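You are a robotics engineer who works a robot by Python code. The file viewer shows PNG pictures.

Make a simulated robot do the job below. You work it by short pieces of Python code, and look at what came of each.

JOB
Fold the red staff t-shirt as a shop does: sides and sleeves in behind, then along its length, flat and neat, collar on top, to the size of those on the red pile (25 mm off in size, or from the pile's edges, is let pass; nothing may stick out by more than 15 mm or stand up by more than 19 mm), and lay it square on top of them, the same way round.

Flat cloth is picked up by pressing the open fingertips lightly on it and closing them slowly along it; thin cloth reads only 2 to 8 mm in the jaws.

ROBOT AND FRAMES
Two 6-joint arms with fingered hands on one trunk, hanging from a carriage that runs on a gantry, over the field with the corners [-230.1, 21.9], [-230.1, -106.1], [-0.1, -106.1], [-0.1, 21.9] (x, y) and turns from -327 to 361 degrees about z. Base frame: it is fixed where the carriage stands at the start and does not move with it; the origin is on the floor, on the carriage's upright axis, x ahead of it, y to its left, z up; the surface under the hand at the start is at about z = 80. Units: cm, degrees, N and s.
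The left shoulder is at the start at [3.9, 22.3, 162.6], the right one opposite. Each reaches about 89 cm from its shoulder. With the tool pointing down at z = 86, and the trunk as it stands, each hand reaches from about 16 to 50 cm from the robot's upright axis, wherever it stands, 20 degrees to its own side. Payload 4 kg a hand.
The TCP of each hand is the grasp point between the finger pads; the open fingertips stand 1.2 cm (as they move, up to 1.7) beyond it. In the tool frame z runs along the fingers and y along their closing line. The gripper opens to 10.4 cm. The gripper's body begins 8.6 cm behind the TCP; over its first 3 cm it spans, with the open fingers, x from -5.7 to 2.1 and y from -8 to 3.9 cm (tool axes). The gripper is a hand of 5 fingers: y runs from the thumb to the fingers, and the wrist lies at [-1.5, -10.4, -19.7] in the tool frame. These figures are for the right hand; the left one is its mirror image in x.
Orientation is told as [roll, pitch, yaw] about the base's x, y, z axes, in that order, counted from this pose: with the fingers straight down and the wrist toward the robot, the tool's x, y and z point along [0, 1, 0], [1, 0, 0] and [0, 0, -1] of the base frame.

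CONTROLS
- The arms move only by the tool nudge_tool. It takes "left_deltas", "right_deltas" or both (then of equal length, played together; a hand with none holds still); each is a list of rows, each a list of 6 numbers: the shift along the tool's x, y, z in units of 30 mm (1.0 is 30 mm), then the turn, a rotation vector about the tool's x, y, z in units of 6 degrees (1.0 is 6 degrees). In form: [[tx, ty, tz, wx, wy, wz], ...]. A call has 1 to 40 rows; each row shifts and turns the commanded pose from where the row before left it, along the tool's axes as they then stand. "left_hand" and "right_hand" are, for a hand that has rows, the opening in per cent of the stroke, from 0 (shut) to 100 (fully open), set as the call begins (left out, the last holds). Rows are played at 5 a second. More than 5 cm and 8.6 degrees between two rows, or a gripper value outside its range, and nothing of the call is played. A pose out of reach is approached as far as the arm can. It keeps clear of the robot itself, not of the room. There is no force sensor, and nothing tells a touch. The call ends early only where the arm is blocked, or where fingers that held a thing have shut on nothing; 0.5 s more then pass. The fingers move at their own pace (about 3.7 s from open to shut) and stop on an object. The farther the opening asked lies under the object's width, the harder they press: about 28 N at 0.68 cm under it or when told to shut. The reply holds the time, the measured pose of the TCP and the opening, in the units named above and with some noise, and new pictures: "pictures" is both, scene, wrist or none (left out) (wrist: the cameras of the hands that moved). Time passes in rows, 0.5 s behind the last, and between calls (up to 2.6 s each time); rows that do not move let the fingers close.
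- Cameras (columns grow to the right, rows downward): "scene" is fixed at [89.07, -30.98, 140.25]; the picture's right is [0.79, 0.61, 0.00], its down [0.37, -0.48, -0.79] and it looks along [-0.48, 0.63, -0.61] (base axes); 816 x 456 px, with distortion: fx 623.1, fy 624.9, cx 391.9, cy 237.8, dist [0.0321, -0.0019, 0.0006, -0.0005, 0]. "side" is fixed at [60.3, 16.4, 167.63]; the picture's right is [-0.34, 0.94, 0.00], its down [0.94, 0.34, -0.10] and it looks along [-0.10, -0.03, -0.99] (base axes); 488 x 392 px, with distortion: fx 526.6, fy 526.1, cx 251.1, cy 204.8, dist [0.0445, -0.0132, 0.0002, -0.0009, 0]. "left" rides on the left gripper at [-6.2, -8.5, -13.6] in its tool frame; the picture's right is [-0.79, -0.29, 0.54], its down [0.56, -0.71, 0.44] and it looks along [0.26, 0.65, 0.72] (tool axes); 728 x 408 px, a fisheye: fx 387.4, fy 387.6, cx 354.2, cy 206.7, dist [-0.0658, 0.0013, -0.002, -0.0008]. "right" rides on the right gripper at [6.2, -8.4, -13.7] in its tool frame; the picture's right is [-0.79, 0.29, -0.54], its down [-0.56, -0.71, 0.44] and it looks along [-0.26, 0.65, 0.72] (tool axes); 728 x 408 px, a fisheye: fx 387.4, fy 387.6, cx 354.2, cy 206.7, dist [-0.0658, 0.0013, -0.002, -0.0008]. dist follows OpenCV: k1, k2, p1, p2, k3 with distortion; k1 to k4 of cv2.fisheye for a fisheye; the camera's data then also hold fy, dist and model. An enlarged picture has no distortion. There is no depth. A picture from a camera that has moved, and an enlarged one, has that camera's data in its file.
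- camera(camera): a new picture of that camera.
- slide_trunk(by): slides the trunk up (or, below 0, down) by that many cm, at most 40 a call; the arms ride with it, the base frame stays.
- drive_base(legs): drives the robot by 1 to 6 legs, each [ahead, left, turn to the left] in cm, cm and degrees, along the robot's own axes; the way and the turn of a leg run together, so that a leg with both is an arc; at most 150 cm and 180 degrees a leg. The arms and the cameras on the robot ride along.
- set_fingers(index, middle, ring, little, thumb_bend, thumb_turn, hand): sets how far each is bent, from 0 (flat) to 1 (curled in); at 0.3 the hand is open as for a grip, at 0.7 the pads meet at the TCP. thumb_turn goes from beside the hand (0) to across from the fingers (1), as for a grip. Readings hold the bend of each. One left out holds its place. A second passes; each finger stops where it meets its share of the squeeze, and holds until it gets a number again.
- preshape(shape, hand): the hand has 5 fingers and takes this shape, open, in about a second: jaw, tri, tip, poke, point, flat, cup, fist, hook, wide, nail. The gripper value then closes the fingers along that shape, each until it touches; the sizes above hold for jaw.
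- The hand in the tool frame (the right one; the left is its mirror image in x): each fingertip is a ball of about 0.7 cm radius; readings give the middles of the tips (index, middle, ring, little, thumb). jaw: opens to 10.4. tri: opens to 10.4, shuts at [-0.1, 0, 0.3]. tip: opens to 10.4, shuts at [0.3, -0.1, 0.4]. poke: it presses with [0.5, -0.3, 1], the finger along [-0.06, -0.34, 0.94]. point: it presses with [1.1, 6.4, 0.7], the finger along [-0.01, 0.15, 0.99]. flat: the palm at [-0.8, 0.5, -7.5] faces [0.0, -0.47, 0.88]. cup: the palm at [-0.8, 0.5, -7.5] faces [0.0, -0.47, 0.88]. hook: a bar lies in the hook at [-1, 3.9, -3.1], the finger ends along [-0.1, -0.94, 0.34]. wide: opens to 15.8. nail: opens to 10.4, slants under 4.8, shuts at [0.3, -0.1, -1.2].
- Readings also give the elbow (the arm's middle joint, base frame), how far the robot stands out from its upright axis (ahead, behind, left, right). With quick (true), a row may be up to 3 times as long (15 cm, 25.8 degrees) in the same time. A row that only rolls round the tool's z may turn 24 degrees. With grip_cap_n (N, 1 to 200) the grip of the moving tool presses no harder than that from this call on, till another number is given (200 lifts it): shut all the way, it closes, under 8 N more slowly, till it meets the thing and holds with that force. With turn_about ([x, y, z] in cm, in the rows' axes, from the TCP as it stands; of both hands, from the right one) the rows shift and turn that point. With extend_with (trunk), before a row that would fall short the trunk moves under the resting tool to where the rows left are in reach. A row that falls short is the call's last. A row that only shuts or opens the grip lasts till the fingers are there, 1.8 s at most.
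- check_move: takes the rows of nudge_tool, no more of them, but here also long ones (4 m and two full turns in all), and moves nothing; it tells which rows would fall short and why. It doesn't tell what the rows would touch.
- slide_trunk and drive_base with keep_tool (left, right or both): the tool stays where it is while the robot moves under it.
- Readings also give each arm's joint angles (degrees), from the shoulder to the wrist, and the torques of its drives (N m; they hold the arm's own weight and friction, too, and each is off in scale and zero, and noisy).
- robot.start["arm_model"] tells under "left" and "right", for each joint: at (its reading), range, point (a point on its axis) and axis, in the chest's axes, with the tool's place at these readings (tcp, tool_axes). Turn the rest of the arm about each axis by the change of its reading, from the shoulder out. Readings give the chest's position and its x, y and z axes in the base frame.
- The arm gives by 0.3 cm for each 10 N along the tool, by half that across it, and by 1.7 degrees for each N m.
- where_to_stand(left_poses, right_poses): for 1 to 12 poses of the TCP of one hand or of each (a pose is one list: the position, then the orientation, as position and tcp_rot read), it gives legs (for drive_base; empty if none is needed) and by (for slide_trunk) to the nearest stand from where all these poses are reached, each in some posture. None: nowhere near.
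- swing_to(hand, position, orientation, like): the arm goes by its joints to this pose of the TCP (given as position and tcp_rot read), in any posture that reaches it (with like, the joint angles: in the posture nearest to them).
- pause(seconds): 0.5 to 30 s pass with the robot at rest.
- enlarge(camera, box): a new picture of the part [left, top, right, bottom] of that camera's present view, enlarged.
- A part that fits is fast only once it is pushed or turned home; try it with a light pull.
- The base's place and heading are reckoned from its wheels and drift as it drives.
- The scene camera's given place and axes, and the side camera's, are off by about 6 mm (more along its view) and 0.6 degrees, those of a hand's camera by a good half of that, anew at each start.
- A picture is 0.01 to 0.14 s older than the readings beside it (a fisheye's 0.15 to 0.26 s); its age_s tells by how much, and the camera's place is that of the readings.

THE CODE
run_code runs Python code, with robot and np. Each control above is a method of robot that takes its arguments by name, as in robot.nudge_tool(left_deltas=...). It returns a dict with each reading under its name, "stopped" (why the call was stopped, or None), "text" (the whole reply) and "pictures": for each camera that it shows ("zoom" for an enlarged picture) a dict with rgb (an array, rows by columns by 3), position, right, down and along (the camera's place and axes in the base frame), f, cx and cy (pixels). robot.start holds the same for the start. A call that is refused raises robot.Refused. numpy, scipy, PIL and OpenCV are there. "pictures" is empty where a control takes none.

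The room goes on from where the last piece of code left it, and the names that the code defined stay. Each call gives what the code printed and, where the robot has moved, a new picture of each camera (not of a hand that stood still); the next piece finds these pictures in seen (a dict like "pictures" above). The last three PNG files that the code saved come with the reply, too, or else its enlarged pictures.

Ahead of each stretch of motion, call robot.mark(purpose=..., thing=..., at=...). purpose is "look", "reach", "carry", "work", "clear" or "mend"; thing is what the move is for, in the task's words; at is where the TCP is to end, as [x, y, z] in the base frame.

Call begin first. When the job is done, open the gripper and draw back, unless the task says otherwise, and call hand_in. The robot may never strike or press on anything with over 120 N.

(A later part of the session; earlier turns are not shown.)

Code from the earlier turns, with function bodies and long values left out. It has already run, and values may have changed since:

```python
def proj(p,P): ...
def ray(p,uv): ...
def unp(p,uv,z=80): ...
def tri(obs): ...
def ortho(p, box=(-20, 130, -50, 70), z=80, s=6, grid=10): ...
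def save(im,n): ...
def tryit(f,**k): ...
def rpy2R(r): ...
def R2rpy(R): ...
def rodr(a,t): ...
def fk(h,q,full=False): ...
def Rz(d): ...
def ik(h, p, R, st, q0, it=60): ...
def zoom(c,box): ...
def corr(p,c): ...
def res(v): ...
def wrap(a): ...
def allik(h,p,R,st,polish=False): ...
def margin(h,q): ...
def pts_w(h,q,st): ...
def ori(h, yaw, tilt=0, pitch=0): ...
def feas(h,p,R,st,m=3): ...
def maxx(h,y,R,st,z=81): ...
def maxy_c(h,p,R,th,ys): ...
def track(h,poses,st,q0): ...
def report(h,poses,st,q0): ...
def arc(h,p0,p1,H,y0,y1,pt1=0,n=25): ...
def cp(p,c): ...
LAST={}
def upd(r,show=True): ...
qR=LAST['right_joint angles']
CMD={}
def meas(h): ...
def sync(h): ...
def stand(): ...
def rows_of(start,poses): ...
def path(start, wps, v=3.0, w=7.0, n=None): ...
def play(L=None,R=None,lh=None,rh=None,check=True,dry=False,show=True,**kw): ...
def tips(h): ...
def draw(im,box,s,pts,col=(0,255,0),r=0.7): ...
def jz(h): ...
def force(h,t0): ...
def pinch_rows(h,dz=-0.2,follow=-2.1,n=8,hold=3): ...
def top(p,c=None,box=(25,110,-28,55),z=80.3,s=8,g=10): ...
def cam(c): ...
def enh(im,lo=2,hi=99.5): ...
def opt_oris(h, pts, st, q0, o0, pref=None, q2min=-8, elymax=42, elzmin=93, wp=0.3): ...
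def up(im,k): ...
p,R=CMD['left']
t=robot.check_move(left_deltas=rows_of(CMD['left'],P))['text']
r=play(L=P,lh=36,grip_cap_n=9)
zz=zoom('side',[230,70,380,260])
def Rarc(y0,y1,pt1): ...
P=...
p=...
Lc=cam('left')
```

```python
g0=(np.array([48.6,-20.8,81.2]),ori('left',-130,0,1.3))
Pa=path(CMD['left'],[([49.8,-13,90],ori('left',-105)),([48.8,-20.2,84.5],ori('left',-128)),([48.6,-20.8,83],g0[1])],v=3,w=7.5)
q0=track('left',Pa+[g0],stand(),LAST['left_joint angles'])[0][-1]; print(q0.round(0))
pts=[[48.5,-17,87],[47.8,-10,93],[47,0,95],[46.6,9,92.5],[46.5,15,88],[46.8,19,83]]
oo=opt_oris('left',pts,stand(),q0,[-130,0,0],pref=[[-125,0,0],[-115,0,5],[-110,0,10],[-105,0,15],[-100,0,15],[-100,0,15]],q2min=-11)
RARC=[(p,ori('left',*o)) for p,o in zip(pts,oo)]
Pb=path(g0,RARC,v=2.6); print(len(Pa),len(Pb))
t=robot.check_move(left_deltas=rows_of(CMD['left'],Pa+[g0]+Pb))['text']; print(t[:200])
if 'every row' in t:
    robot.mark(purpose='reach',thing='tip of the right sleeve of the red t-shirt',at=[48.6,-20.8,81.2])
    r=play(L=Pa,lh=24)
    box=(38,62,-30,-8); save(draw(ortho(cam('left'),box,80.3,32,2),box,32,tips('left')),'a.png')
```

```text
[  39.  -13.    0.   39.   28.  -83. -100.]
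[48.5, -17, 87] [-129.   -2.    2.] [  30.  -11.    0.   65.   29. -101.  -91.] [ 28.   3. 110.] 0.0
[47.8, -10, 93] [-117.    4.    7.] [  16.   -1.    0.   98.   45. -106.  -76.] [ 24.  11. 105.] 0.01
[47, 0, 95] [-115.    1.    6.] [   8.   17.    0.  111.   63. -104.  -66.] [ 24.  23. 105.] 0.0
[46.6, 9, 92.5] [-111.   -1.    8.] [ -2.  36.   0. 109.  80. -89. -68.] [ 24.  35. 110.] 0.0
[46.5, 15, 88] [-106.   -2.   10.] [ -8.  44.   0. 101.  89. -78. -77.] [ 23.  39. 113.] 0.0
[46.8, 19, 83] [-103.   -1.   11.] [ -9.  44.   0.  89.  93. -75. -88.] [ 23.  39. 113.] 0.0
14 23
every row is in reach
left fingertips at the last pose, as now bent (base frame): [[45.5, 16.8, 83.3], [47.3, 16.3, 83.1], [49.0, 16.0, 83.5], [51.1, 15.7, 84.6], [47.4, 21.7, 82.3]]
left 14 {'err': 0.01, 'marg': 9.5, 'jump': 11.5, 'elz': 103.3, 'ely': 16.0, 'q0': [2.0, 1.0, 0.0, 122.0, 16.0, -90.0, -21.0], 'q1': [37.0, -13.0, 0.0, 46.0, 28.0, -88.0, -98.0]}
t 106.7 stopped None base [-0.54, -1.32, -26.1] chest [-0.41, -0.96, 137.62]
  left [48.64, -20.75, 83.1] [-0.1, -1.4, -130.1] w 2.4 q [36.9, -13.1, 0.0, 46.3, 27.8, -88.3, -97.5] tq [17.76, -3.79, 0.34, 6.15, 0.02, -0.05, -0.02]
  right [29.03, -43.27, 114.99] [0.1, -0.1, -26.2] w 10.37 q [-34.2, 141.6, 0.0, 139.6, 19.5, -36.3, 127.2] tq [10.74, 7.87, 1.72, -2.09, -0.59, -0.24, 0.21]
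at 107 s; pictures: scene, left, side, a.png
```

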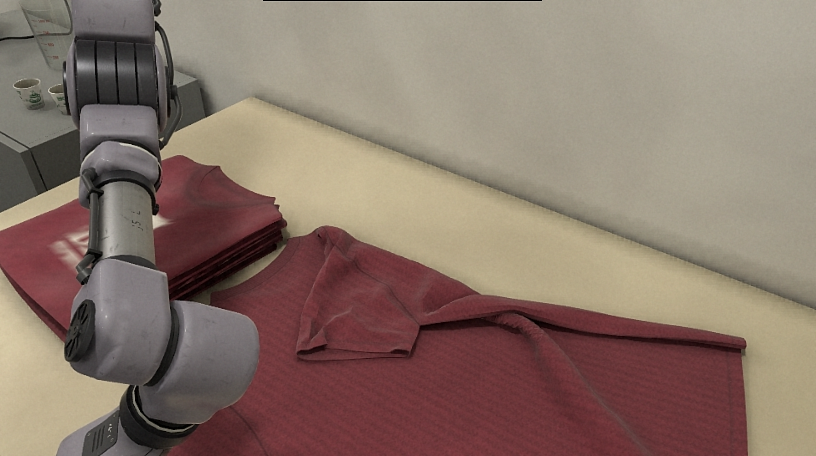

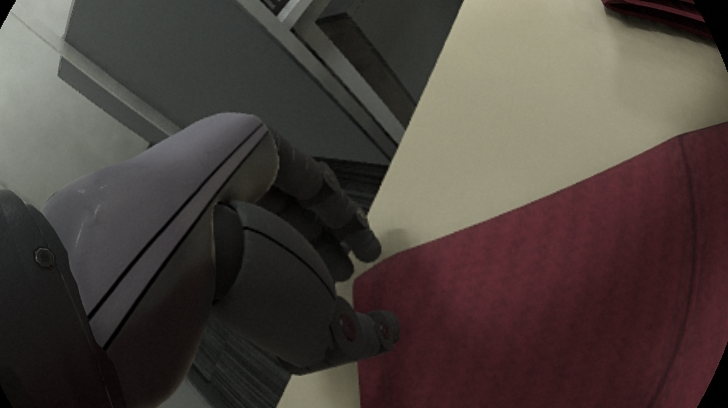

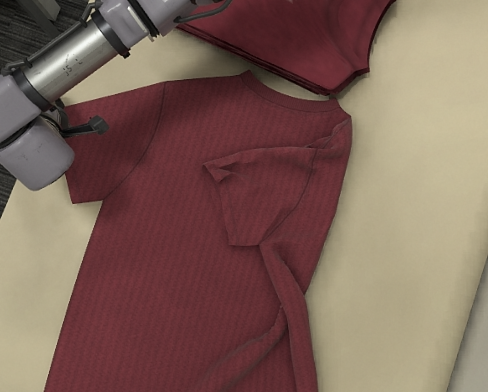

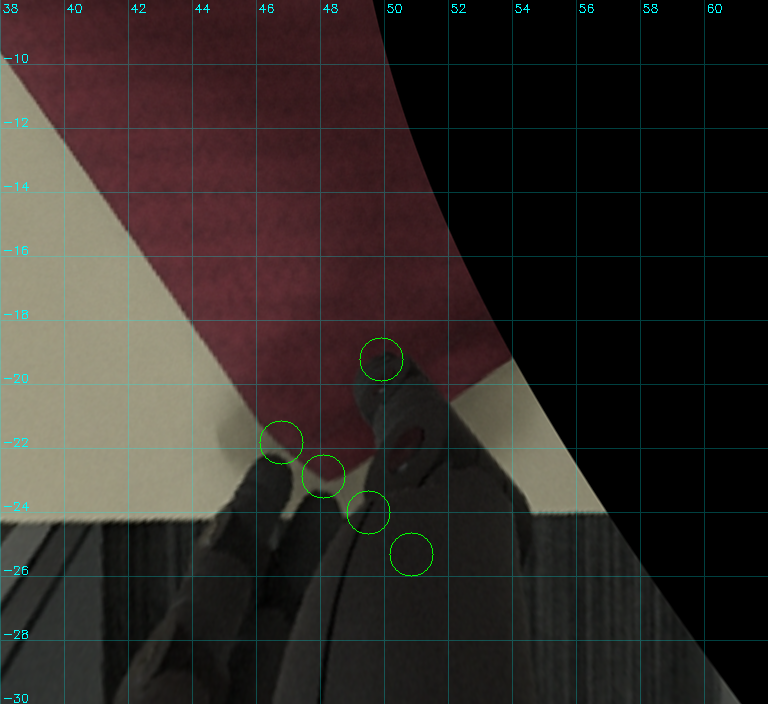

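```python
t0=LAST['left_joint torques']
r=play(L=path(CMD['left'],[([48.85,-20.3,81.1],g0[1])],v=0.7),check=False); print(force('left',t0))
r=play(L=pinch_rows('left',dz=-0.05,follow=-1.1,n=5,hold=3),lh=0,check=False,grip_cap_n=9); print(r['left_fingertips'])
b=zoom('left',[280,190,500,408])
robot.mark(purpose='work',thing='fold the right side and sleeve of the red t-shirt in',at=[48.5,-17,87])
r=play(L=path(CMD['left'],RARC[:1],v=1.8)); print(r['left_fingertips'])
c=zoom('left',[280,130,560,408])
```

```text
t 108.3 stopped None base [-0.54, -1.32, -26.1] chest [-0.38, -0.96, 137.63]
  left [48.99, -20.26, 81.34] [0.0, -1.3, -129.9] w 2.46 q [38.9, -12.1, 0.0, 39.6, 28.9, -84.2, -100.0] tq [16.68, -2.82, 0.26, 4.94, -0.2, 0.24, -0.16]
  right [29.08, -43.28, 115.0] [0.1, -0.1, -26.2] w 10.37 q [-34.3, 141.6, 0.0, 139.5, 19.5, -36.3, 127.2] tq [10.13, 8.23, 1.78, -2.08, -0.58, -0.26, 0.26]
(4.2, [-1.08, 0.97, -1.21, -0.22, 0.29, -0.14], [0.49, -0.14, 0.26, 0.06, -0.03, 0.01])
t 110.3 stopped None base [-0.53, -1.32, -26.1] chest [-0.37, -0.98, 137.63]
  left [49.72, -19.49, 81.39] [0.1, -1.5, -130.0] w 0.0 q [39.4, -11.0, 0.0, 39.1, 29.9, -84.6, -100.9] tq [15.36, -1.83, 0.35, 4.63, -0.6, 0.12, -0.1]
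  right [29.08, -43.3, 115.01] [0.1, -0.1, -26.2] w 10.37 q [-34.2, 141.6, 0.0, 139.5, 19.5, -36.2, 127.2] tq [10.59, 8.46, 1.89, -2.0, -0.52, -0.23, 0.21]
[[-0.58, 0.46, 0.4], [1.04, 0.19, 0.52], [2.67, -0.01, 0.1], [4.33, 0.12, -1.2], [0.0, -0.97, 0.44]]
left 6 {'err': 0.01, 'marg': 11.8, 'jump': 7.0, 'elz': 110.1, 'ely': 2.6, 'q0': [38.0, -11.0, 0.0, 41.0, 29.0, -86.0, -100.0], 'q1': [30.0, -11.0, 0.0, 65.0, 29.0, -101.0, -91.0]}
t 112.0 stopped None base [-0.53, -1.32, -26.1] chest [-0.39, -0.96, 137.62]
  left [48.54, -16.85, 87.1] [-1.6, -1.7, -128.9] w 0.0 q [30.3, -10.9, 0.0, 65.6, 29.4, -101.3, -91.5] tq [17.33, -2.92, 0.38, 6.35, 0.01, 0.02, -0.08]
  right [29.06, -43.28, 115.0] [0.1, -0.1, -26.2] w 10.37 q [-34.2, 141.6, 0.0, 139.5, 19.6, -36.2, 127.2] tq [10.23, 8.46, 1.7, -2.07, -0.58, -0.28, 0.25]
[[-0.6, 0.26, 0.4], [1.04, 0.19, 0.52], [2.67, -0.01, 0.1], [4.33, 0.12, -1.2], [0.18, -0.97, 0.34]]
at 112 s; pictures: scene, left, side, 189_zoom.png, 191_zoom.png
```

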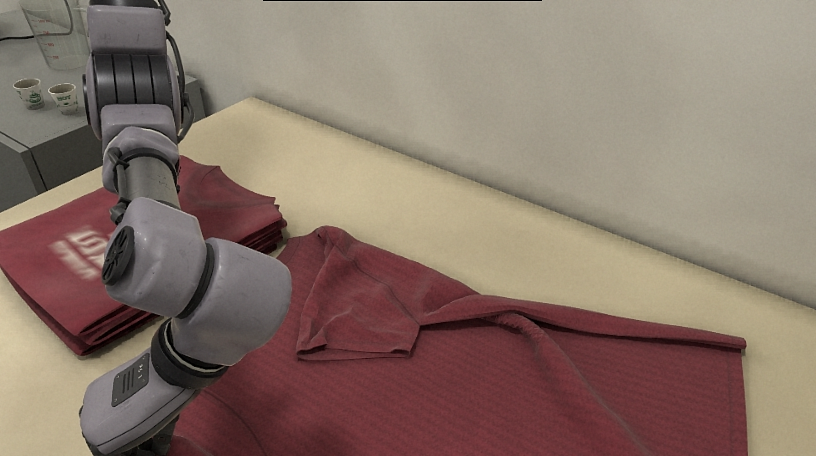

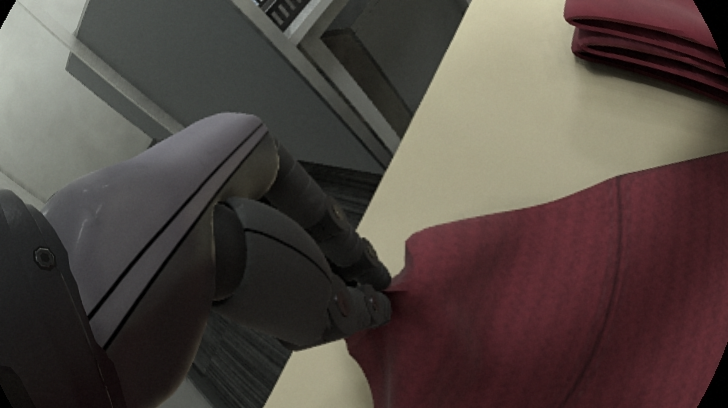

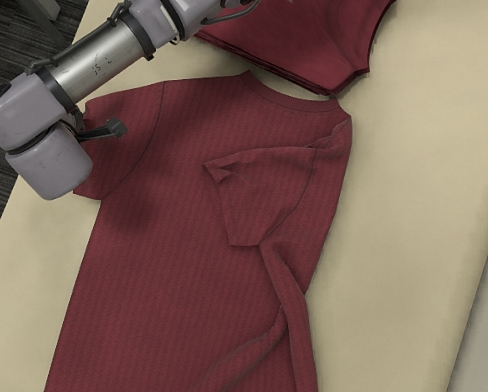

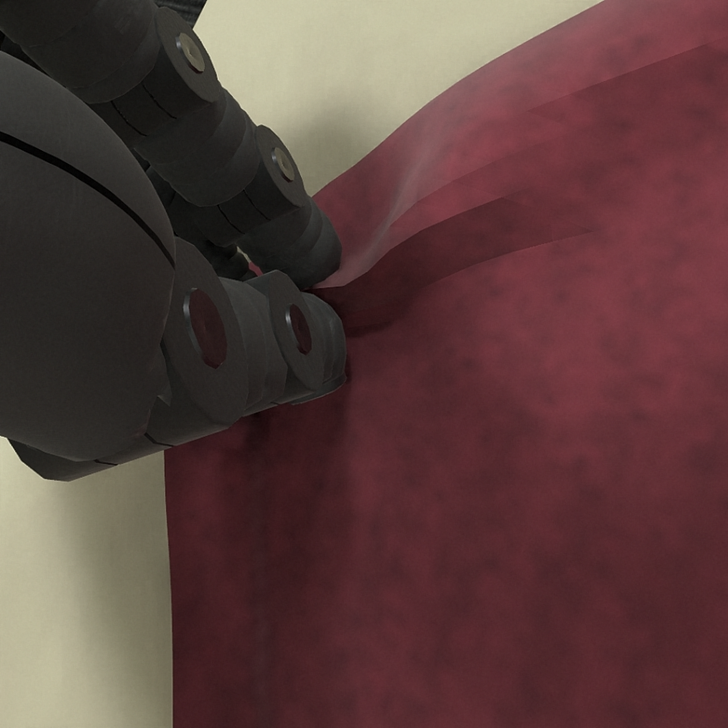

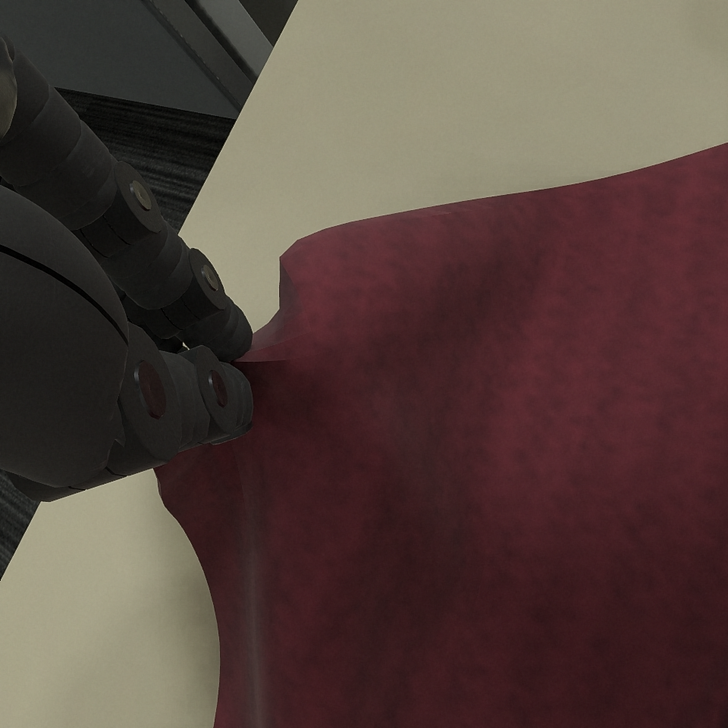

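```python
W=[([47.8,-10,93],ori('left',-116,3,6)),([47,0,95],ori('left',-105,0,6)),([46.6,9,92.5],ori('left',-93,0,8)),([46.5,14.5,88],ori('left',-85,0,10)),([46.6,17,85],ori('left',-80,0,10))]
P=path(CMD['left'],W,v=2.3); rep=report('left',P,stand(),LAST['left_joint angles']); print(rep)
t=robot.check_move(left_deltas=rows_of(CMD['left'],P))['text']; print(t[:200])
if 'every row' in t and rep['ely']<43.5:
    robot.mark(purpose='work',thing='fold the right side and sleeve of the red t-shirt in',at=[46.6,17,85])
    r=play(L=P)
    save(np.hstack([top(cam('scene'),'scene'),top(cam('side'),'side')]),'a.png')
    save(zoom('scene',[180,210,500,430])['rgb'],'b.png')
```

```text
{'err': np.float64(0.02), 'marg': np.float64(8.4), 'jump': np.float64(8.2), 'elz': np.float64(104.7), 'ely': np.float64(43.1), 'q0': [29.0, -11.0, 0.0, 68.0, 30.0, -102.0, -90.0], 'q1': [-23.0, 48.0, 0.0, 106.0, 86.0, -47.0, -63.0]}
every row is in reach
left fingertips at the last pose, as now bent (base frame): [[46.1, 16.7, 84.7], [47.7, 17.0, 84.6], [49.2, 17.6, 85.1], [50.9, 18.0, 86.3], [46.6, 18.0, 84.5]]
left 21 {'err': 0.02, 'marg': 8.4, 'jump': 8.2, 'elz': 104.7, 'ely': 43.1, 'q0': [29.0, -11.0, 0.0, 68.0, 30.0, -102.0, -90.0], 'q1': [-23.0, 48.0, 0.0, 106.0, 86.0, -47.0, -63.0]}
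t 116.7 stopped None base [-0.54, -1.32, -26.1] chest [-0.41, -0.96, 137.62]
  left [46.68, 17.15, 85.1] [0.2, -9.9, -80.1] w 0.0 q [-23.4, 48.9, 0.0, 105.6, 86.7, -47.0, -62.7] tq [3.67, 10.83, 0.27, 4.89, -0.24, 0.41, 0.01]
  right [29.04, -43.28, 114.99] [0.1, -0.1, -26.2] w 10.37 q [-34.2, 141.6, 0.0, 139.5, 19.6, -36.2, 127.2] tq [10.5, 8.46, 1.84, -2.01, -0.57, -0.27, 0.22]
at 117 s; pictures: scene, left, side, a.png, b.png
```

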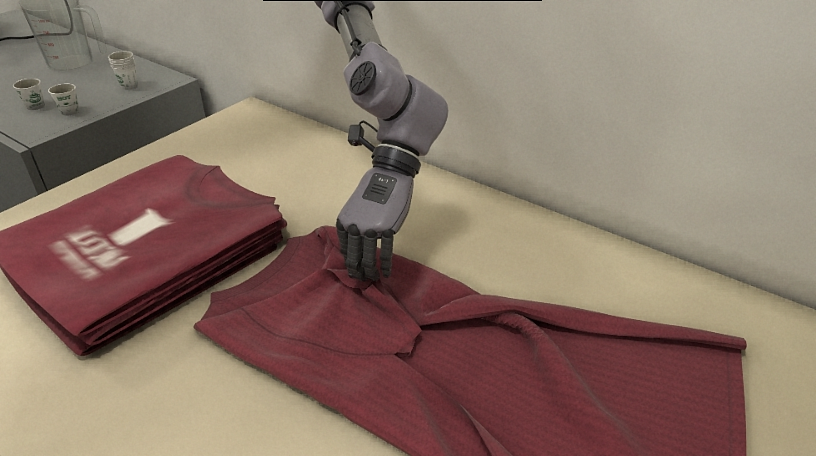

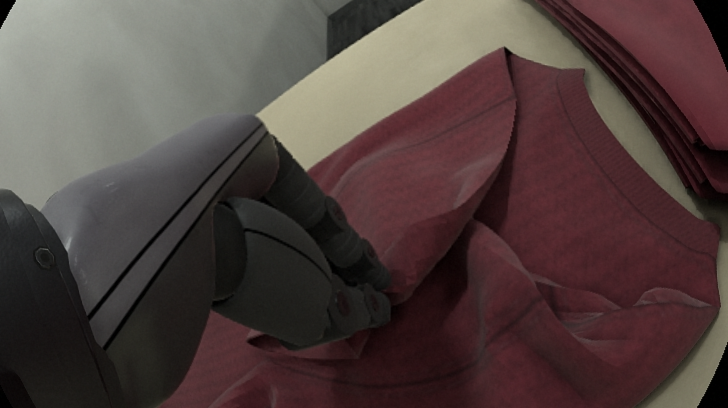

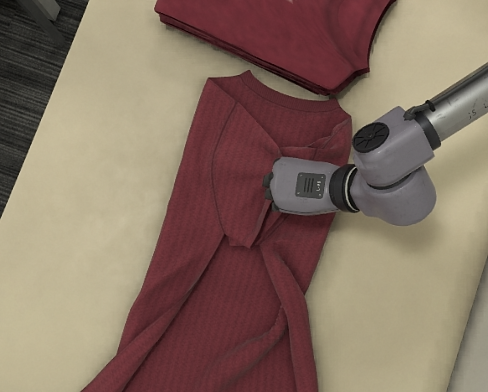

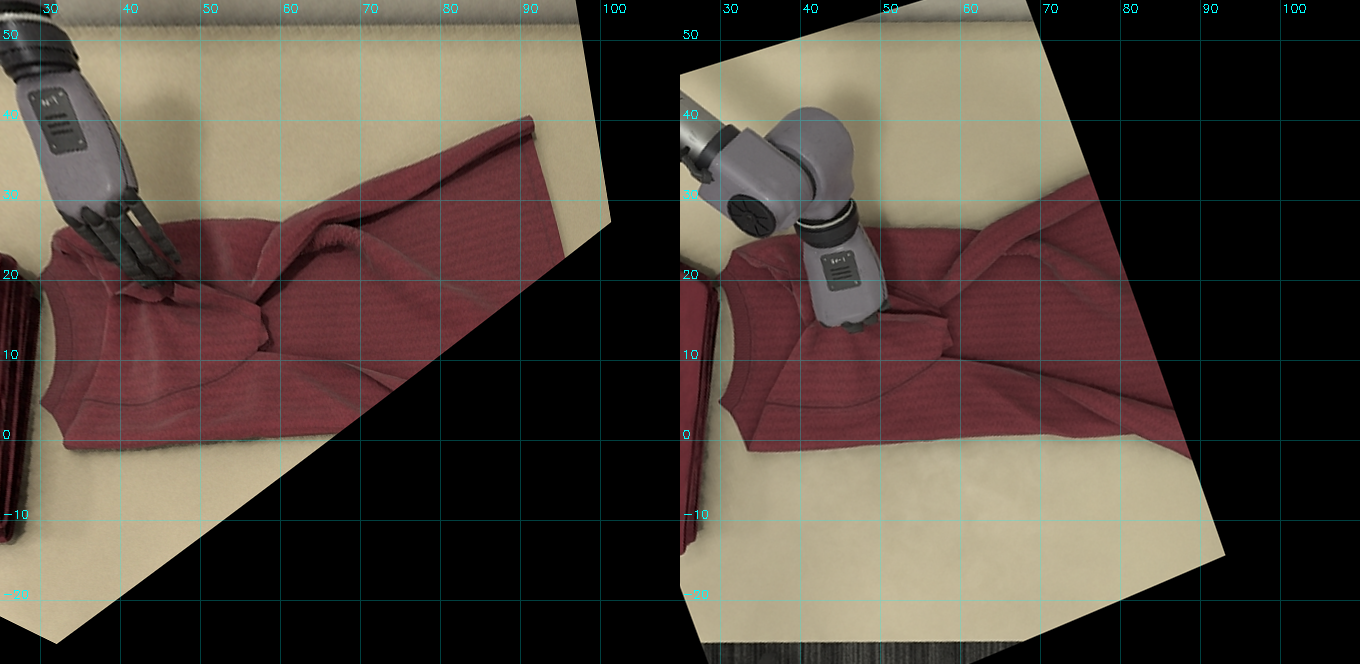

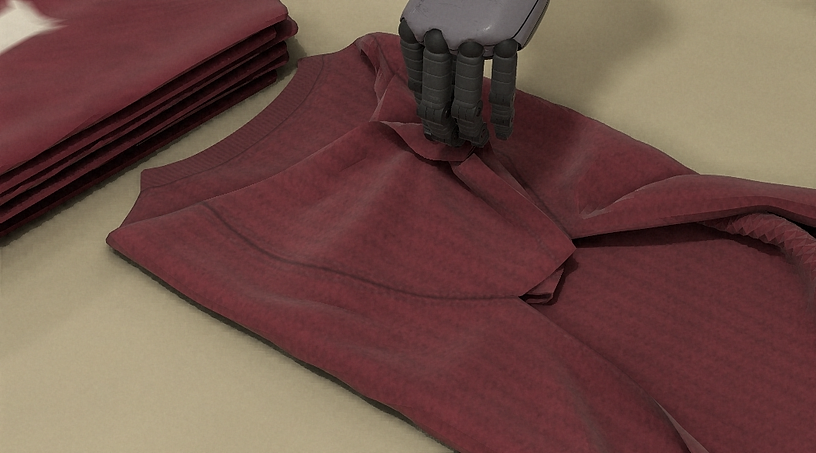

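```python
P1=path(CMD['left'],[([46.8,18.4,83.0],ori('left',-90,0,6))],v=1.0)
p,R=P1[-1]
P2=[(p+np.array([0.05,0.55,-0.05])*(i+1),ori('left',-90-(i+1)*1.2,0,6-(i+1))) for i in range(6)]
P2+=path(P2[-1],[([48.5,22,87],ori('left',-95)),([64,19,99],ori('left',-45))],v=3)
rep=report('left',P1+P2,stand(),LAST['left_joint angles']); print(rep)
t=robot.check_move(left_deltas=rows_of(CMD['left'],P1+P2))['text']; print(t[:200])
if 'every row' in t and rep['ely']<44:
    r=play(L=P1,show=False)
    robot.mark(purpose='clear',thing='right sleeve of the red t-shirt',at=[64,19,99])
    r=play(L=P2,lh=28)
    save(np.hstack([top(cam('scene'),'scene'),top(cam('side'),'side')]),'a.png')
    save(top(cam('left')),'b.png')
```

```text
{'err': np.float64(0.02), 'marg': np.float64(34.1), 'jump': np.float64(9.2), 'elz': np.float64(113.3), 'ely': np.float64(46.4), 'q0': [-22.0, 48.0, 0.0, 105.0, 86.0, -49.0, -64.0], 'q1': [2.0, 49.0, 0.0, 104.0, 56.0, -64.0, -9.0]}
every row is in reach
left fingertips at the last pose, as now bent (base frame): [[63.9, 18.5, 98.7], [64.9, 19.7, 98.6], [65.9, 21.0, 99.1], [67.2, 22.1, 100.3], [63.5, 19.8, 98.7]]
at 117 s; pictures: scene, side
```

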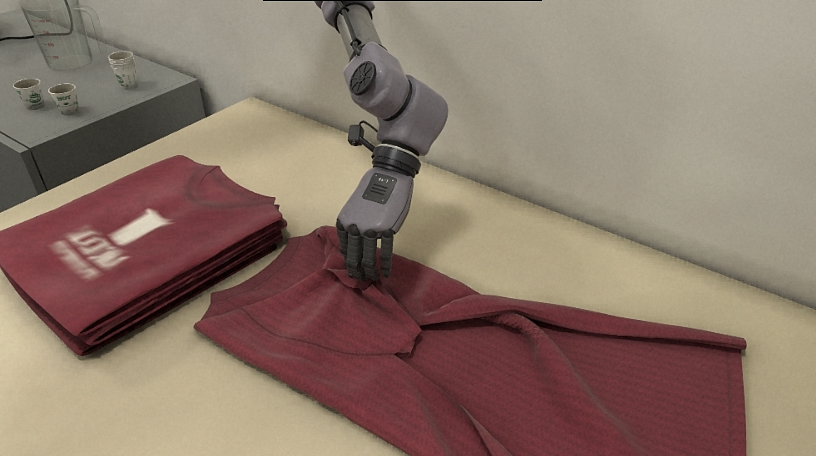

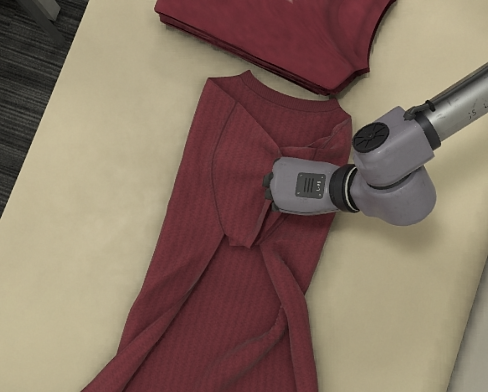

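```python
P1=path(CMD['left'],[([46.8,18.4,83.0],ori('left',-92,0,6))],v=1.0)
p,R=P1[-1]
P2=[(p+np.array([0.05,0.5,-0.05])*(i+1),ori('left',-92-(i+1)*2,0,6-(i+1))) for i in range(6)]
P2+=path(P2[-1],[([49,21,86],ori('left',-106)),([58,15,90],ori('left',-85)),([70,12,97],ori('left',-35))],v=3)
qs,es=track('left',P1+P2,stand(),LAST['left_joint angles']); ey=[round(pts_w('left',q,stand())[3][1]) for q in qs]; print(ey,es.max())
t=robot.check_move(left_deltas=rows_of(CMD['left'],P1+P2))['text']; print(t[:200])
if 'every row' in t and max(ey)<=43:
    r=play(L=P1,show=False)
    robot.mark(purpose='clear',thing='right sleeve of the red t-shirt',at=[70,12,97])
    r=play(L=P2,lh=28)
    save(np.hstack([top(cam('scene'),'scene'),top(cam('side'),'side')]),'a.png')
    save(top(cam('left')),'b.png')
```

```text
[43, 42, 41, 41, 41, 40, 40, 40, 40, 40, 40, 40, 40, 40, 39, 37, 35, 34, 33, 32, 31, 30, 29, 28, 27, 26, 26] 0.014965088837682206
every row is in reach
left fingertips at the last pose, as now bent (base frame): [[70.0, 11.4, 96.7], [70.8, 12.8, 96.6], [71.5, 14.2, 97.1], [72.6, 15.6, 98.3], [69.4, 12.7, 96.7]]
left 5 {'err': 0.01, 'marg': 39.4, 'jump': 5.1, 'elz': 113.1, 'ely': 42.8, 'q0': [-22.0, 48.0, 0.0, 105.0, 87.0, -49.0, -64.0], 'q1': [-16.0, 44.0, 0.0, 98.0, 85.0, -63.0, -74.0]}
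left 22 {'err': 0.01, 'marg': 37.0, 'jump': 6.1, 'elz': 109.8, 'ely': 40.4, 'q0': [-15.0, 44.0, 0.0, 97.0, 84.0, -65.0, -76.0], 'q1': [20.0, 27.0, 0.0, 89.0, 33.0, -72.0, -9.0]}
t 123.8 stopped None base [-0.54, -1.32, -26.1] chest [-0.4, -0.97, 137.62]
  left [70.04, 12.05, 97.09] [0.0, 0.0, -35.2] w 2.88 q [19.7, 27.3, 0.0, 89.3, 33.1, -72.5, -9.2] tq [14.52, 8.19, 0.27, 6.87, -0.88, 0.6, -0.11]
  right [29.05, -43.28, 115.0] [0.1, -0.1, -26.2] w 10.37 q [-34.2, 141.6, 0.0, 139.5, 19.6, -36.2, 127.2] tq [10.58, 7.73, 1.88, -2.12, -0.56, -0.23, 0.24]
at 124 s; pictures: scene, left, side, a.png, b.png
```

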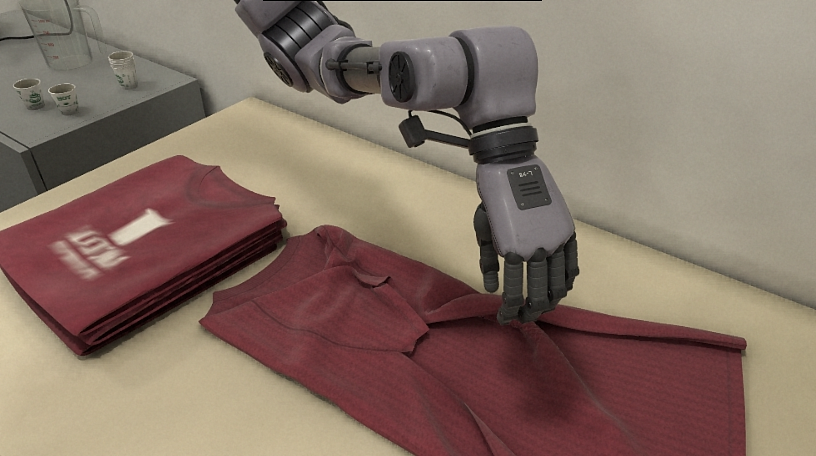

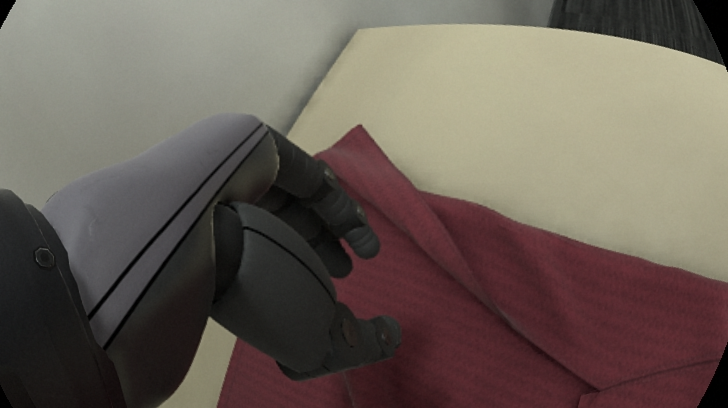

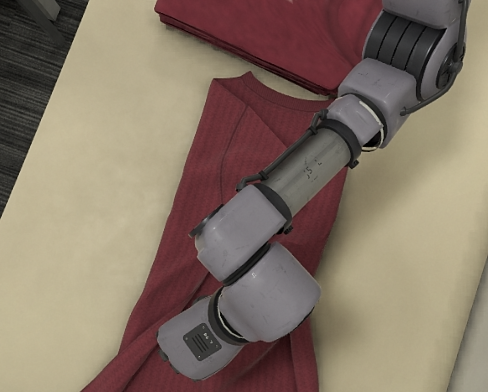

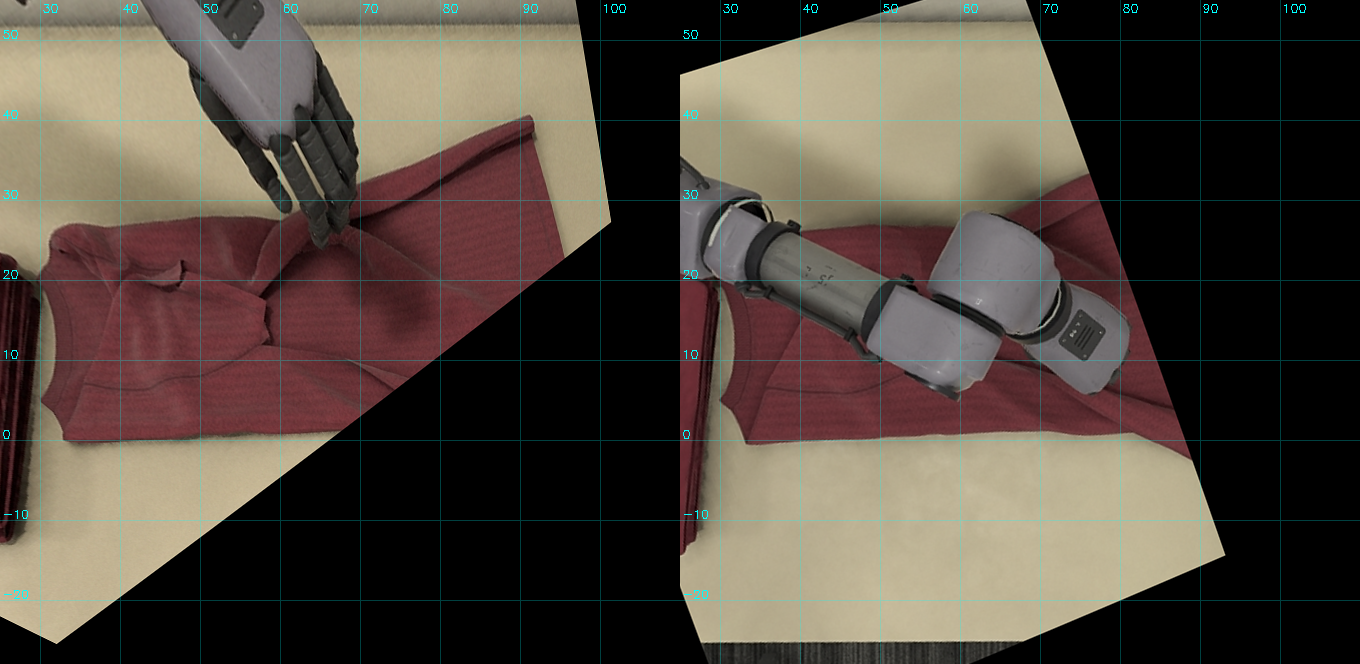

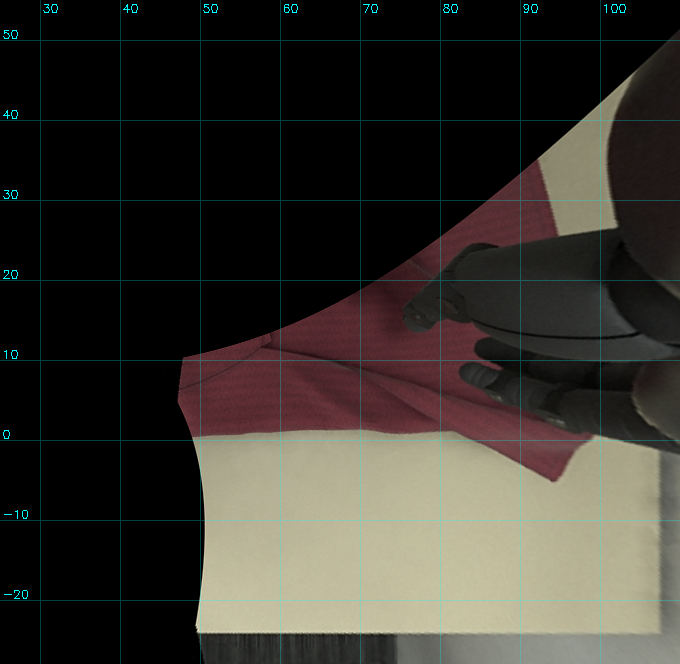

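```python
stF=(-0.2,3,-57,112.6); stM=(-0.2,3,-57,137.6)
p1=(np.array([82,3,107.]),ori('left',-22))
P=path(CMD['left'],[p1]); print(report('left',P,stand(),LAST['left_joint angles']))
q=track('left',P,stand(),LAST['left_joint angles'])[0][-1]
for s in np.linspace(0,1,6):
    st=(-0.3,-1+4*s,-26-31*s,137.6); q,e=ik('left',*p1,st,q); print(q.round(0),round(e,2),pts_w('left',q,st)[3].round(0),'R',pts_w('right',qR,st)[[3,7]].round(0).tolist())
P=path(p1,[([89,-1,112],ori('left',-20))]); print(report('left',P,stM,q)); q=track('left',P,stM,q)[0][-1]
for nm,W in (('R pinch',[([92.5,-2.7,81.2],ori('left',-20))]),('R place',[([95,2,89],ori('left',-10,0,15)),([98,12.5,82.5],ori('left',0,0,25))]),('to L',[([92,25,90],ori('left',15,0,10)),([89.5,36.5,81.5],ori('left',30))]),('L place',[([95,30,89],ori('left',15,0,20)),([98,19,82.5],ori('left',5,0,25))])):
    start=(np.array([89,-1,87.]),ori('left',-20)) if nm=='R pinch' else P[-1]
    P=path(start,W); print(nm,report('left',P,stF,q)); q=track('left',P,stF,q)[0][-1]
print(robot.where_to_stand(left_poses=[[92.5,-2.7,81.2,0,0,-20],[98,12.5,82.5,0,-25,0],[89.5,36.5,81.5,0,0,30]])['text'])
```

```text
{'err': np.float64(0.0), 'marg': np.float64(35.8), 'jump': np.float64(6.1), 'elz': np.float64(109.9), 'ely': np.float64(24.8), 'q0': [21.0, 26.0, 0.0, 88.0, 32.0, -73.0, -9.0], 'q1': [53.0, 13.0, 0.0, 55.0, 10.0, -72.0, -4.0]}
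[ 53.  13.   0.  56.  10. -72.  -4.] 0.0 [ 42.  12. 120.] R [[0.0, -50.0, 158.0], [29.0, -43.0, 115.0]]
[ 46.  21.   0.  65.  15. -76.   1.] 0.0 [ 43.  13. 117.] R [[-5.0, -49.0, 158.0], [25.0, -45.0, 115.0]]
[ 39.  30.   0.  74.  21. -77.   7.] 0.0 [ 44.  16. 116.] R [[-10.0, -47.0, 158.0], [20.0, -47.0, 115.0]]
[ 29.  41.   0.  81.  28. -76.  15.] 0.0 [ 45.  20. 116.] R [[-15.0, -45.0, 158.0], [14.0, -48.0, 115.0]]
[ 15.  56.   0.  87.  39. -70.  27.] 0.0 [ 47.  25. 120.] R [[-20.0, -42.0, 158.0], [9.0, -48.0, 115.0]]
[-23.  89.   0.  93.  56. -41.  56.] 1.7 [ 51.  28. 136.] R [[-25.0, -39.0, 158.0], [3.0, -48.0, 115.0]]
{'err': np.float64(0.34), 'marg': np.float64(18.3), 'jump': np.float64(10.5), 'elz': np.float64(134.3), 'ely': np.float64(28.7), 'q0': [-19.0, 86.0, 0.0, 91.0, 55.0, -45.0, 53.0], 'q1': [-48.0, 119.0, 0.0, 75.0, 93.0, -20.0, 52.0]}
R pinch {'err': np.float64(10.28), 'marg': np.float64(0.0), 'jump': np.float64(40.5), 'elz': np.float64(119.2), 'ely': np.float64(14.8), 'q0': [-51.0, 121.0, 0.0, 73.0, 98.0, -18.0, 50.0], 'q1': [-66.0, 134.0, 0.0, 44.0, 164.0, -20.0, -2.0]}
R place {'err': np.float64(7.59), 'marg': np.float64(0.0), 'jump': np.float64(52.0), 'elz': np.float64(114.2), 'ely': np.float64(21.1), 'q0': [-66.0, 133.0, 0.0, 47.0, 163.0, -18.0, 3.0], 'q1': [-66.0, 109.0, 0.0, 48.0, -15.0, -12.0, 172.0]}
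to L {'err': np.float64(12.99), 'marg': np.float64(0.0), 'jump': np.float64(45.8), 'elz': np.float64(102.5), 'ely': np.float64(29.2), 'q0': [-66.0, 106.0, 0.0, 53.0, -5.0, -14.0, 158.0], 'q1': [-33.0, 88.0, 0.0, 47.0, 80.0, -42.0, 59.0]}
L place {'err': np.float64(11.2), 'marg': np.float64(0.0), 'jump': np.float64(34.1), 'elz': np.float64(103.3), 'ely': np.float64(29.3), 'q0': [-20.0, 82.0, 0.0, 50.0, 64.0, -48.0, 61.0], 'q1': [-66.0, 103.0, 0.0, 47.0, -13.0, -12.0, 169.0]}
legs: None
by: None
at 124 s; pictures: scene, side
```

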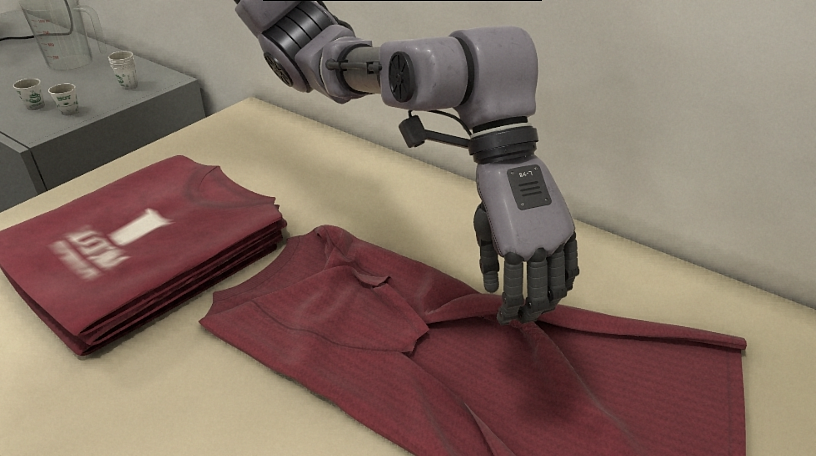

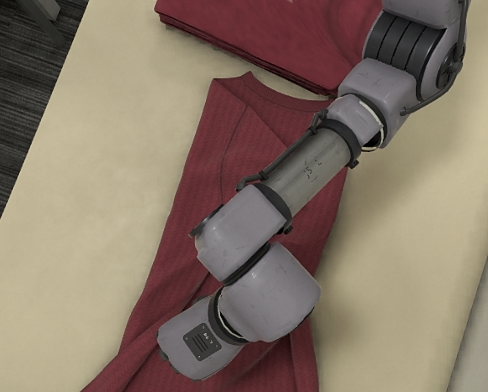

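```python
def best(h,W,st,qsel=lambda q:q[1]<80 and abs(q[4])<110):
    P=[W[0]]+path(W[0],W[1:]); out=[]
    for q in allik(h,*P[0],st):
        if not qsel(q): continue
        qs,es=track(h,P,st,q)
        if es.max()<0.1: out.append((round(min(margin(h,x) for x in qs),1),qs[:,1].max().round(0),qs[:,3].min().round(0),round(min(pts_w(h,x,st)[3][2] for x in qs)),qs[0].round(0).tolist(),qs[-1].round(0).tolist()))
    return max(out) if out else None
WR=[(np.array([92.5,-2.7,81.2]),ori('left',-20,0,1.3)),([95,2,88],ori('left',-10,0,15)),([98.3,12.5,82.5],ori('left',0,0,25))]
WL=[(np.array([89.8,37,81.5]),ori('left',10,0,1.3)),([95,31,88],ori('left',5,0,20)),([98,19.5,82.5],ori('left',-5,0,28))]
for zs in (113,109):
    for yc,th in ((0,-50),(0,-55),(3,-55),(0,-60),(3,-60)): print('R',zs,yc,th,best('left',WR,(-0.2,yc,th,zs)))
    for yc,th in ((21.5,-45),(21.5,-50),(21.5,-55),(21.5,-60),(17,-50),(17,-55)): print('L',zs,yc,th,best('left',WL,(-0.2,yc,th,zs)))
```

```text
R 113 0 -50 (np.float64(24.1), np.float64(49.0), np.float64(35.0), 96, [56.0, 37.0, 0.0, 35.0, 20.0, -58.0, -0.0], [33.0, 49.0, 0.0, 44.0, 9.0, -32.0, 35.0])
R 113 0 -55 (np.float64(35.2), np.float64(59.0), np.float64(46.0), 96, [45.0, 46.0, 0.0, 46.0, 28.0, -61.0, 5.0], [18.0, 57.0, 0.0, 50.0, 13.0, -31.0, 47.0])
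R 113 3 -55 (np.float64(31.0), np.float64(55.0), np.float64(41.0), 96, [49.0, 42.0, 0.0, 41.0, 23.0, -60.0, 5.0], [23.0, 54.0, 0.0, 50.0, 9.0, -34.0, 46.0])
R 113 0 -60 (np.float64(43.3), np.float64(74.0), np.float64(54.0), 98, [31.0, 56.0, 0.0, 54.0, 38.0, -60.0, 12.0], [-3.0, 68.0, 0.0, 54.0, 16.0, -27.0, 67.0])
R 113 3 -60 (np.float64(40.1), np.float64(67.0), np.float64(51.0), 98, [37.0, 51.0, 0.0, 51.0, 32.0, -61.0, 11.0], [4.0, 64.0, 0.0, 54.0, 13.0, -31.0, 63.0])
L 113 21.5 -45 (np.float64(13.3), np.float64(46.0), np.float64(24.0), 95, [36.0, 46.0, 0.0, 56.0, 16.0, -68.0, 33.0], [55.0, 28.0, 0.0, 24.0, -20.0, -22.0, 40.0])
L 113 21.5 -50 (np.float64(26.9), np.float64(57.0), np.float64(37.0), 95, [23.0, 57.0, 0.0, 63.0, 27.0, -67.0, 41.0], [45.0, 35.0, 0.0, 37.0, -11.0, -29.0, 39.0])
L 113 21.5 -55 (np.float64(35.4), np.float64(73.0), np.float64(46.0), 94, [-2.0, 73.0, 0.0, 70.0, 43.0, -57.0, 57.0], [35.0, 43.0, 0.0, 46.0, -5.0, -32.0, 44.0])
L 113 21.5 -60 None
L 113 17 -50 (np.float64(32.8), np.float64(63.0), np.float64(43.0), 94, [15.0, 63.0, 0.0, 63.0, 35.0, -62.0, 42.0], [39.0, 40.0, 0.0, 43.0, -3.0, -30.0, 36.0])
L 113 17 -55 None
R 109 0 -50 (np.float64(29.6), np.float64(51.0), np.float64(40.0), 93, [57.0, 39.0, 0.0, 40.0, 20.0, -64.0, 1.0], [33.0, 51.0, 0.0, 51.0, 12.0, -38.0, 34.0])
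R 109 0 -55 (np.float64(39.3), np.float64(62.0), np.float64(50.0), 94, [46.0, 47.0, 0.0, 50.0, 28.0, -66.0, 6.0], [16.0, 62.0, 0.0, 56.0, 18.0, -36.0, 47.0])
R 109 3 -55 (np.float64(35.5), np.float64(58.0), np.float64(46.0), 93, [51.0, 44.0, 0.0, 46.0, 23.0, -66.0, 6.0], [22.0, 58.0, 0.0, 56.0, 13.0, -39.0, 45.0])
R 109 0 -60 None
R 109 3 -60 (np.float64(43.9), np.float64(74.0), np.float64(54.0), 95, [39.0, 53.0, 0.0, 54.0, 32.0, -66.0, 12.0], [-3.0, 71.0, 0.0, 60.0, 19.0, -34.0, 67.0])
L 109 21.5 -45 (np.float64(24.4), np.float64(48.0), np.float64(35.0), 93, [39.0, 48.0, 0.0, 59.0, 17.0, -73.0, 32.0], [54.0, 29.0, 0.0, 35.0, -12.0, -31.0, 33.0])
L 109 21.5 -50 (np.float64(34.5), np.float64(60.0), np.float64(45.0), 92, [24.0, 60.0, 0.0, 66.0, 29.0, -71.0, 41.0], [45.0, 37.0, 0.0, 45.0, -6.0, -36.0, 35.0])
L 109 21.5 -55 None
L 109 21.5 -60 None
L 109 17 -50 (np.float64(39.5), np.float64(67.0), np.float64(50.0), 91, [15.0, 67.0, 0.0, 67.0, 38.0, -66.0, 43.0], [39.0, 42.0, 0.0, 50.0, 1.0, -37.0, 34.0])
L 109 17 -55 None
at 124 s; pictures: none, as the robot has not moved
```

```python
p1=(np.array([82.5,-5,111.]),ori('left',-20))
P=path(CMD['left'],[p1],v=3.5); rep=report('left',P,stand(),LAST['left_joint angles']); print(rep)
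q=track('left',P,stand(),LAST['left_joint angles'])[0][-1]; ok=rep['err']<0.1
for s in np.linspace(0,1,6):
    st=(-0.3,-1+4*s,-26-29*s,137.6); q,e=ik('left',*p1,st,q); print(q.round(0),round(e,2)); ok=ok and e<0.1 and q[1]<65
t=robot.check_move(left_deltas=rows_of(CMD['left'],P))['text']; print(t[:100],ok)
def leg(xy,th):
    # arc leg that ends at carriage place xy with heading th
    x,y,h=LAST['robot x, y, heading']; d=wrap(th-h); D=np.array([xy[0]-x,xy[1]-y,0.])
    v=Rz(-(h+d/2))@D; k=1 if abs(d)<1e-3 else np.radians(d)/2/np.sin(np.radians(d)/2)
    return [float(v[0]*k),float(v[1]*k),float(d)]
print(leg((-0.4,2.7),-55))
if ok and 'every row' in t:
    robot.mark(purpose='reach',thing='right hem corner of the red t-shirt',at=[92.5,-2.7,81.2])
    r=play(L=P,lh=26,show=False)
    r=upd(robot.drive_base(legs=[leg((-0.4,2.7),-55)],keep_tool='left')); print(r['stands out'])
```

```text
{'err': np.float64(0.0), 'marg': np.float64(27.6), 'jump': np.float64(7.9), 'elz': np.float64(109.9), 'ely': np.float64(24.6), 'q0': [21.0, 26.0, 0.0, 88.0, 31.0, -73.0, -9.0], 'q1': [62.0, 5.0, 0.0, 45.0, 1.0, -70.0, 3.0]}
[ 62.   4.   0.  45.   0. -70.   3.] 0.0
[ 56.  11.   0.  56.   3. -76.   5.] 0.0
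[ 51.  18.   0.  64.   7. -79.   8.] 0.02
[ 45.  27.   0.  72.  13. -82.  13.] 0.02
[ 37.  37.   0.  79.  20. -83.  19.] 0.02
[ 27.  49.   0.  85.  29. -81.  28.] 0.0
every row is in reach
left fingertips at the last pose, as now bent (base frame): [[84.4, -6.3, 110. True
[-2.5338458307953755, 3.179162767863742, -28.900000000000006]
left 10 {'err': 0.0, 'marg': 27.6, 'jump': 7.9, 'elz': 109.9, 'ely': 24.6, 'q0': [21.0, 26.0, 0.0, 88.0, 31.0, -73.0, -9.0], 'q1': [62.0, 5.0, 0.0, 45.0, 1.0, -70.0, 3.0]}
t 131.4 stopped None base [-0.13, 3.03, -55.2] chest [-0.19, 3.05, 137.62]
  left [82.6, -5.13, 111.03] [-0.2, 0.2, -20.3] w 2.75 q [26.5, 49.2, 0.0, 84.7, 29.5, -80.6, 28.4] tq [13.25, 14.05, 0.31, 5.28, -1.19, 0.69, -0.03]
  right [5.01, -48.24, 115.0] [0.1, -0.1, -55.3] w 10.37 q [-34.2, 141.6, 0.0, 139.5, 19.5, -36.2, 127.2] tq [10.55, 8.63, 1.82, -1.97, -0.51, -0.24, 0.23]
[59.0, 9.0, 70.0, 52.0]
at 131 s; pictures: scene, right, left, side
```

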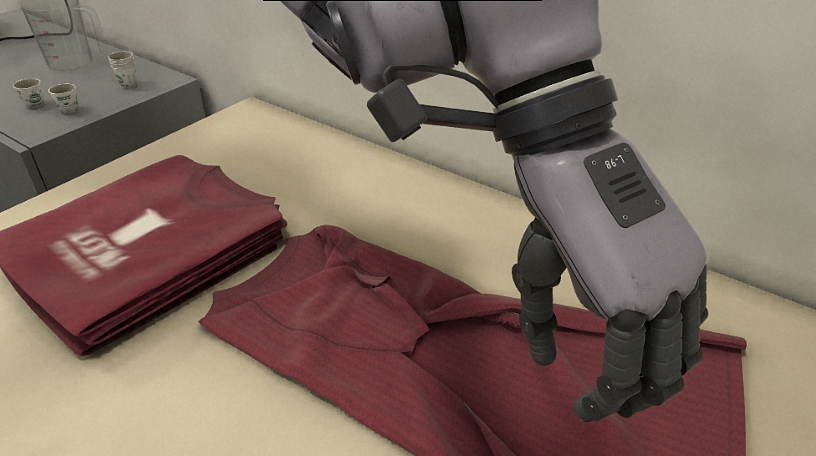

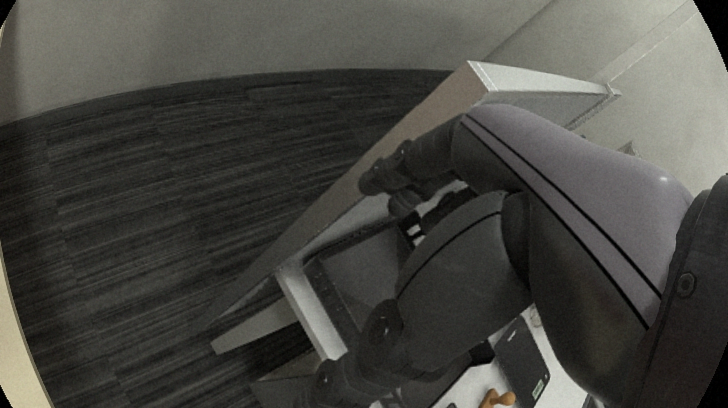

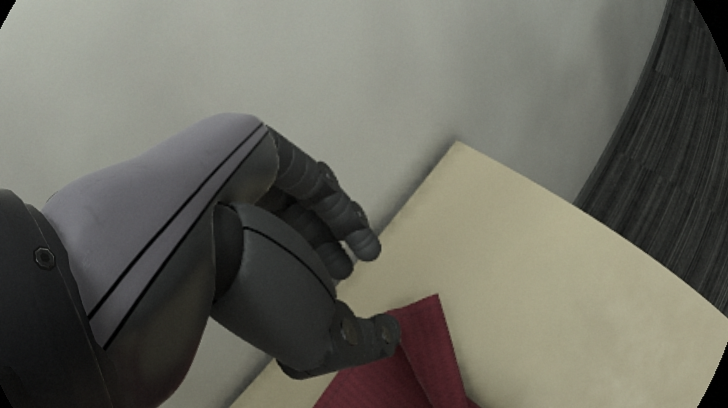

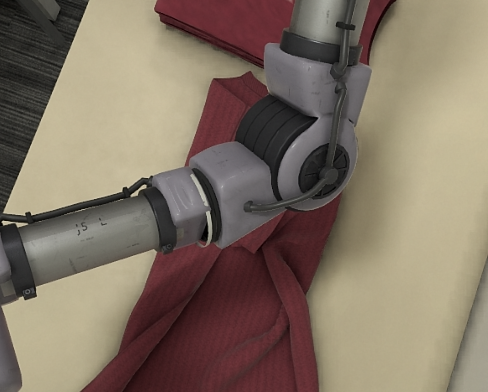

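```python
r=upd(robot.slide_trunk(by=-23.5)); sync('left'); sync('right')
Lc=cam('left'); box=(75,110,-15,15); save(ortho(Lc,box,80.3,24,5),'a.png')
```

```text
t 134.8 stopped None base [-0.13, 3.03, -55.2] chest [-0.17, 3.04, 114.05]
  left [82.63, -5.13, 87.67] [-0.2, 0.2, -20.3] w 2.75 q [26.7, 49.3, 0.0, 84.8, 29.6, -80.8, 28.4] tq [12.98, 13.17, 0.29, 4.75, -1.29, 0.72, -0.07]
  right [5.08, -48.22, 91.56] [0.2, -0.1, -55.2] w 10.37 q [-34.0, 141.7, 0.0, 139.6, 19.7, -36.1, 127.2] tq [10.11, 8.23, 1.79, -2.31, -0.63, -0.34, 0.28]
at 135 s; pictures: scene, right, left, side, a.png
```

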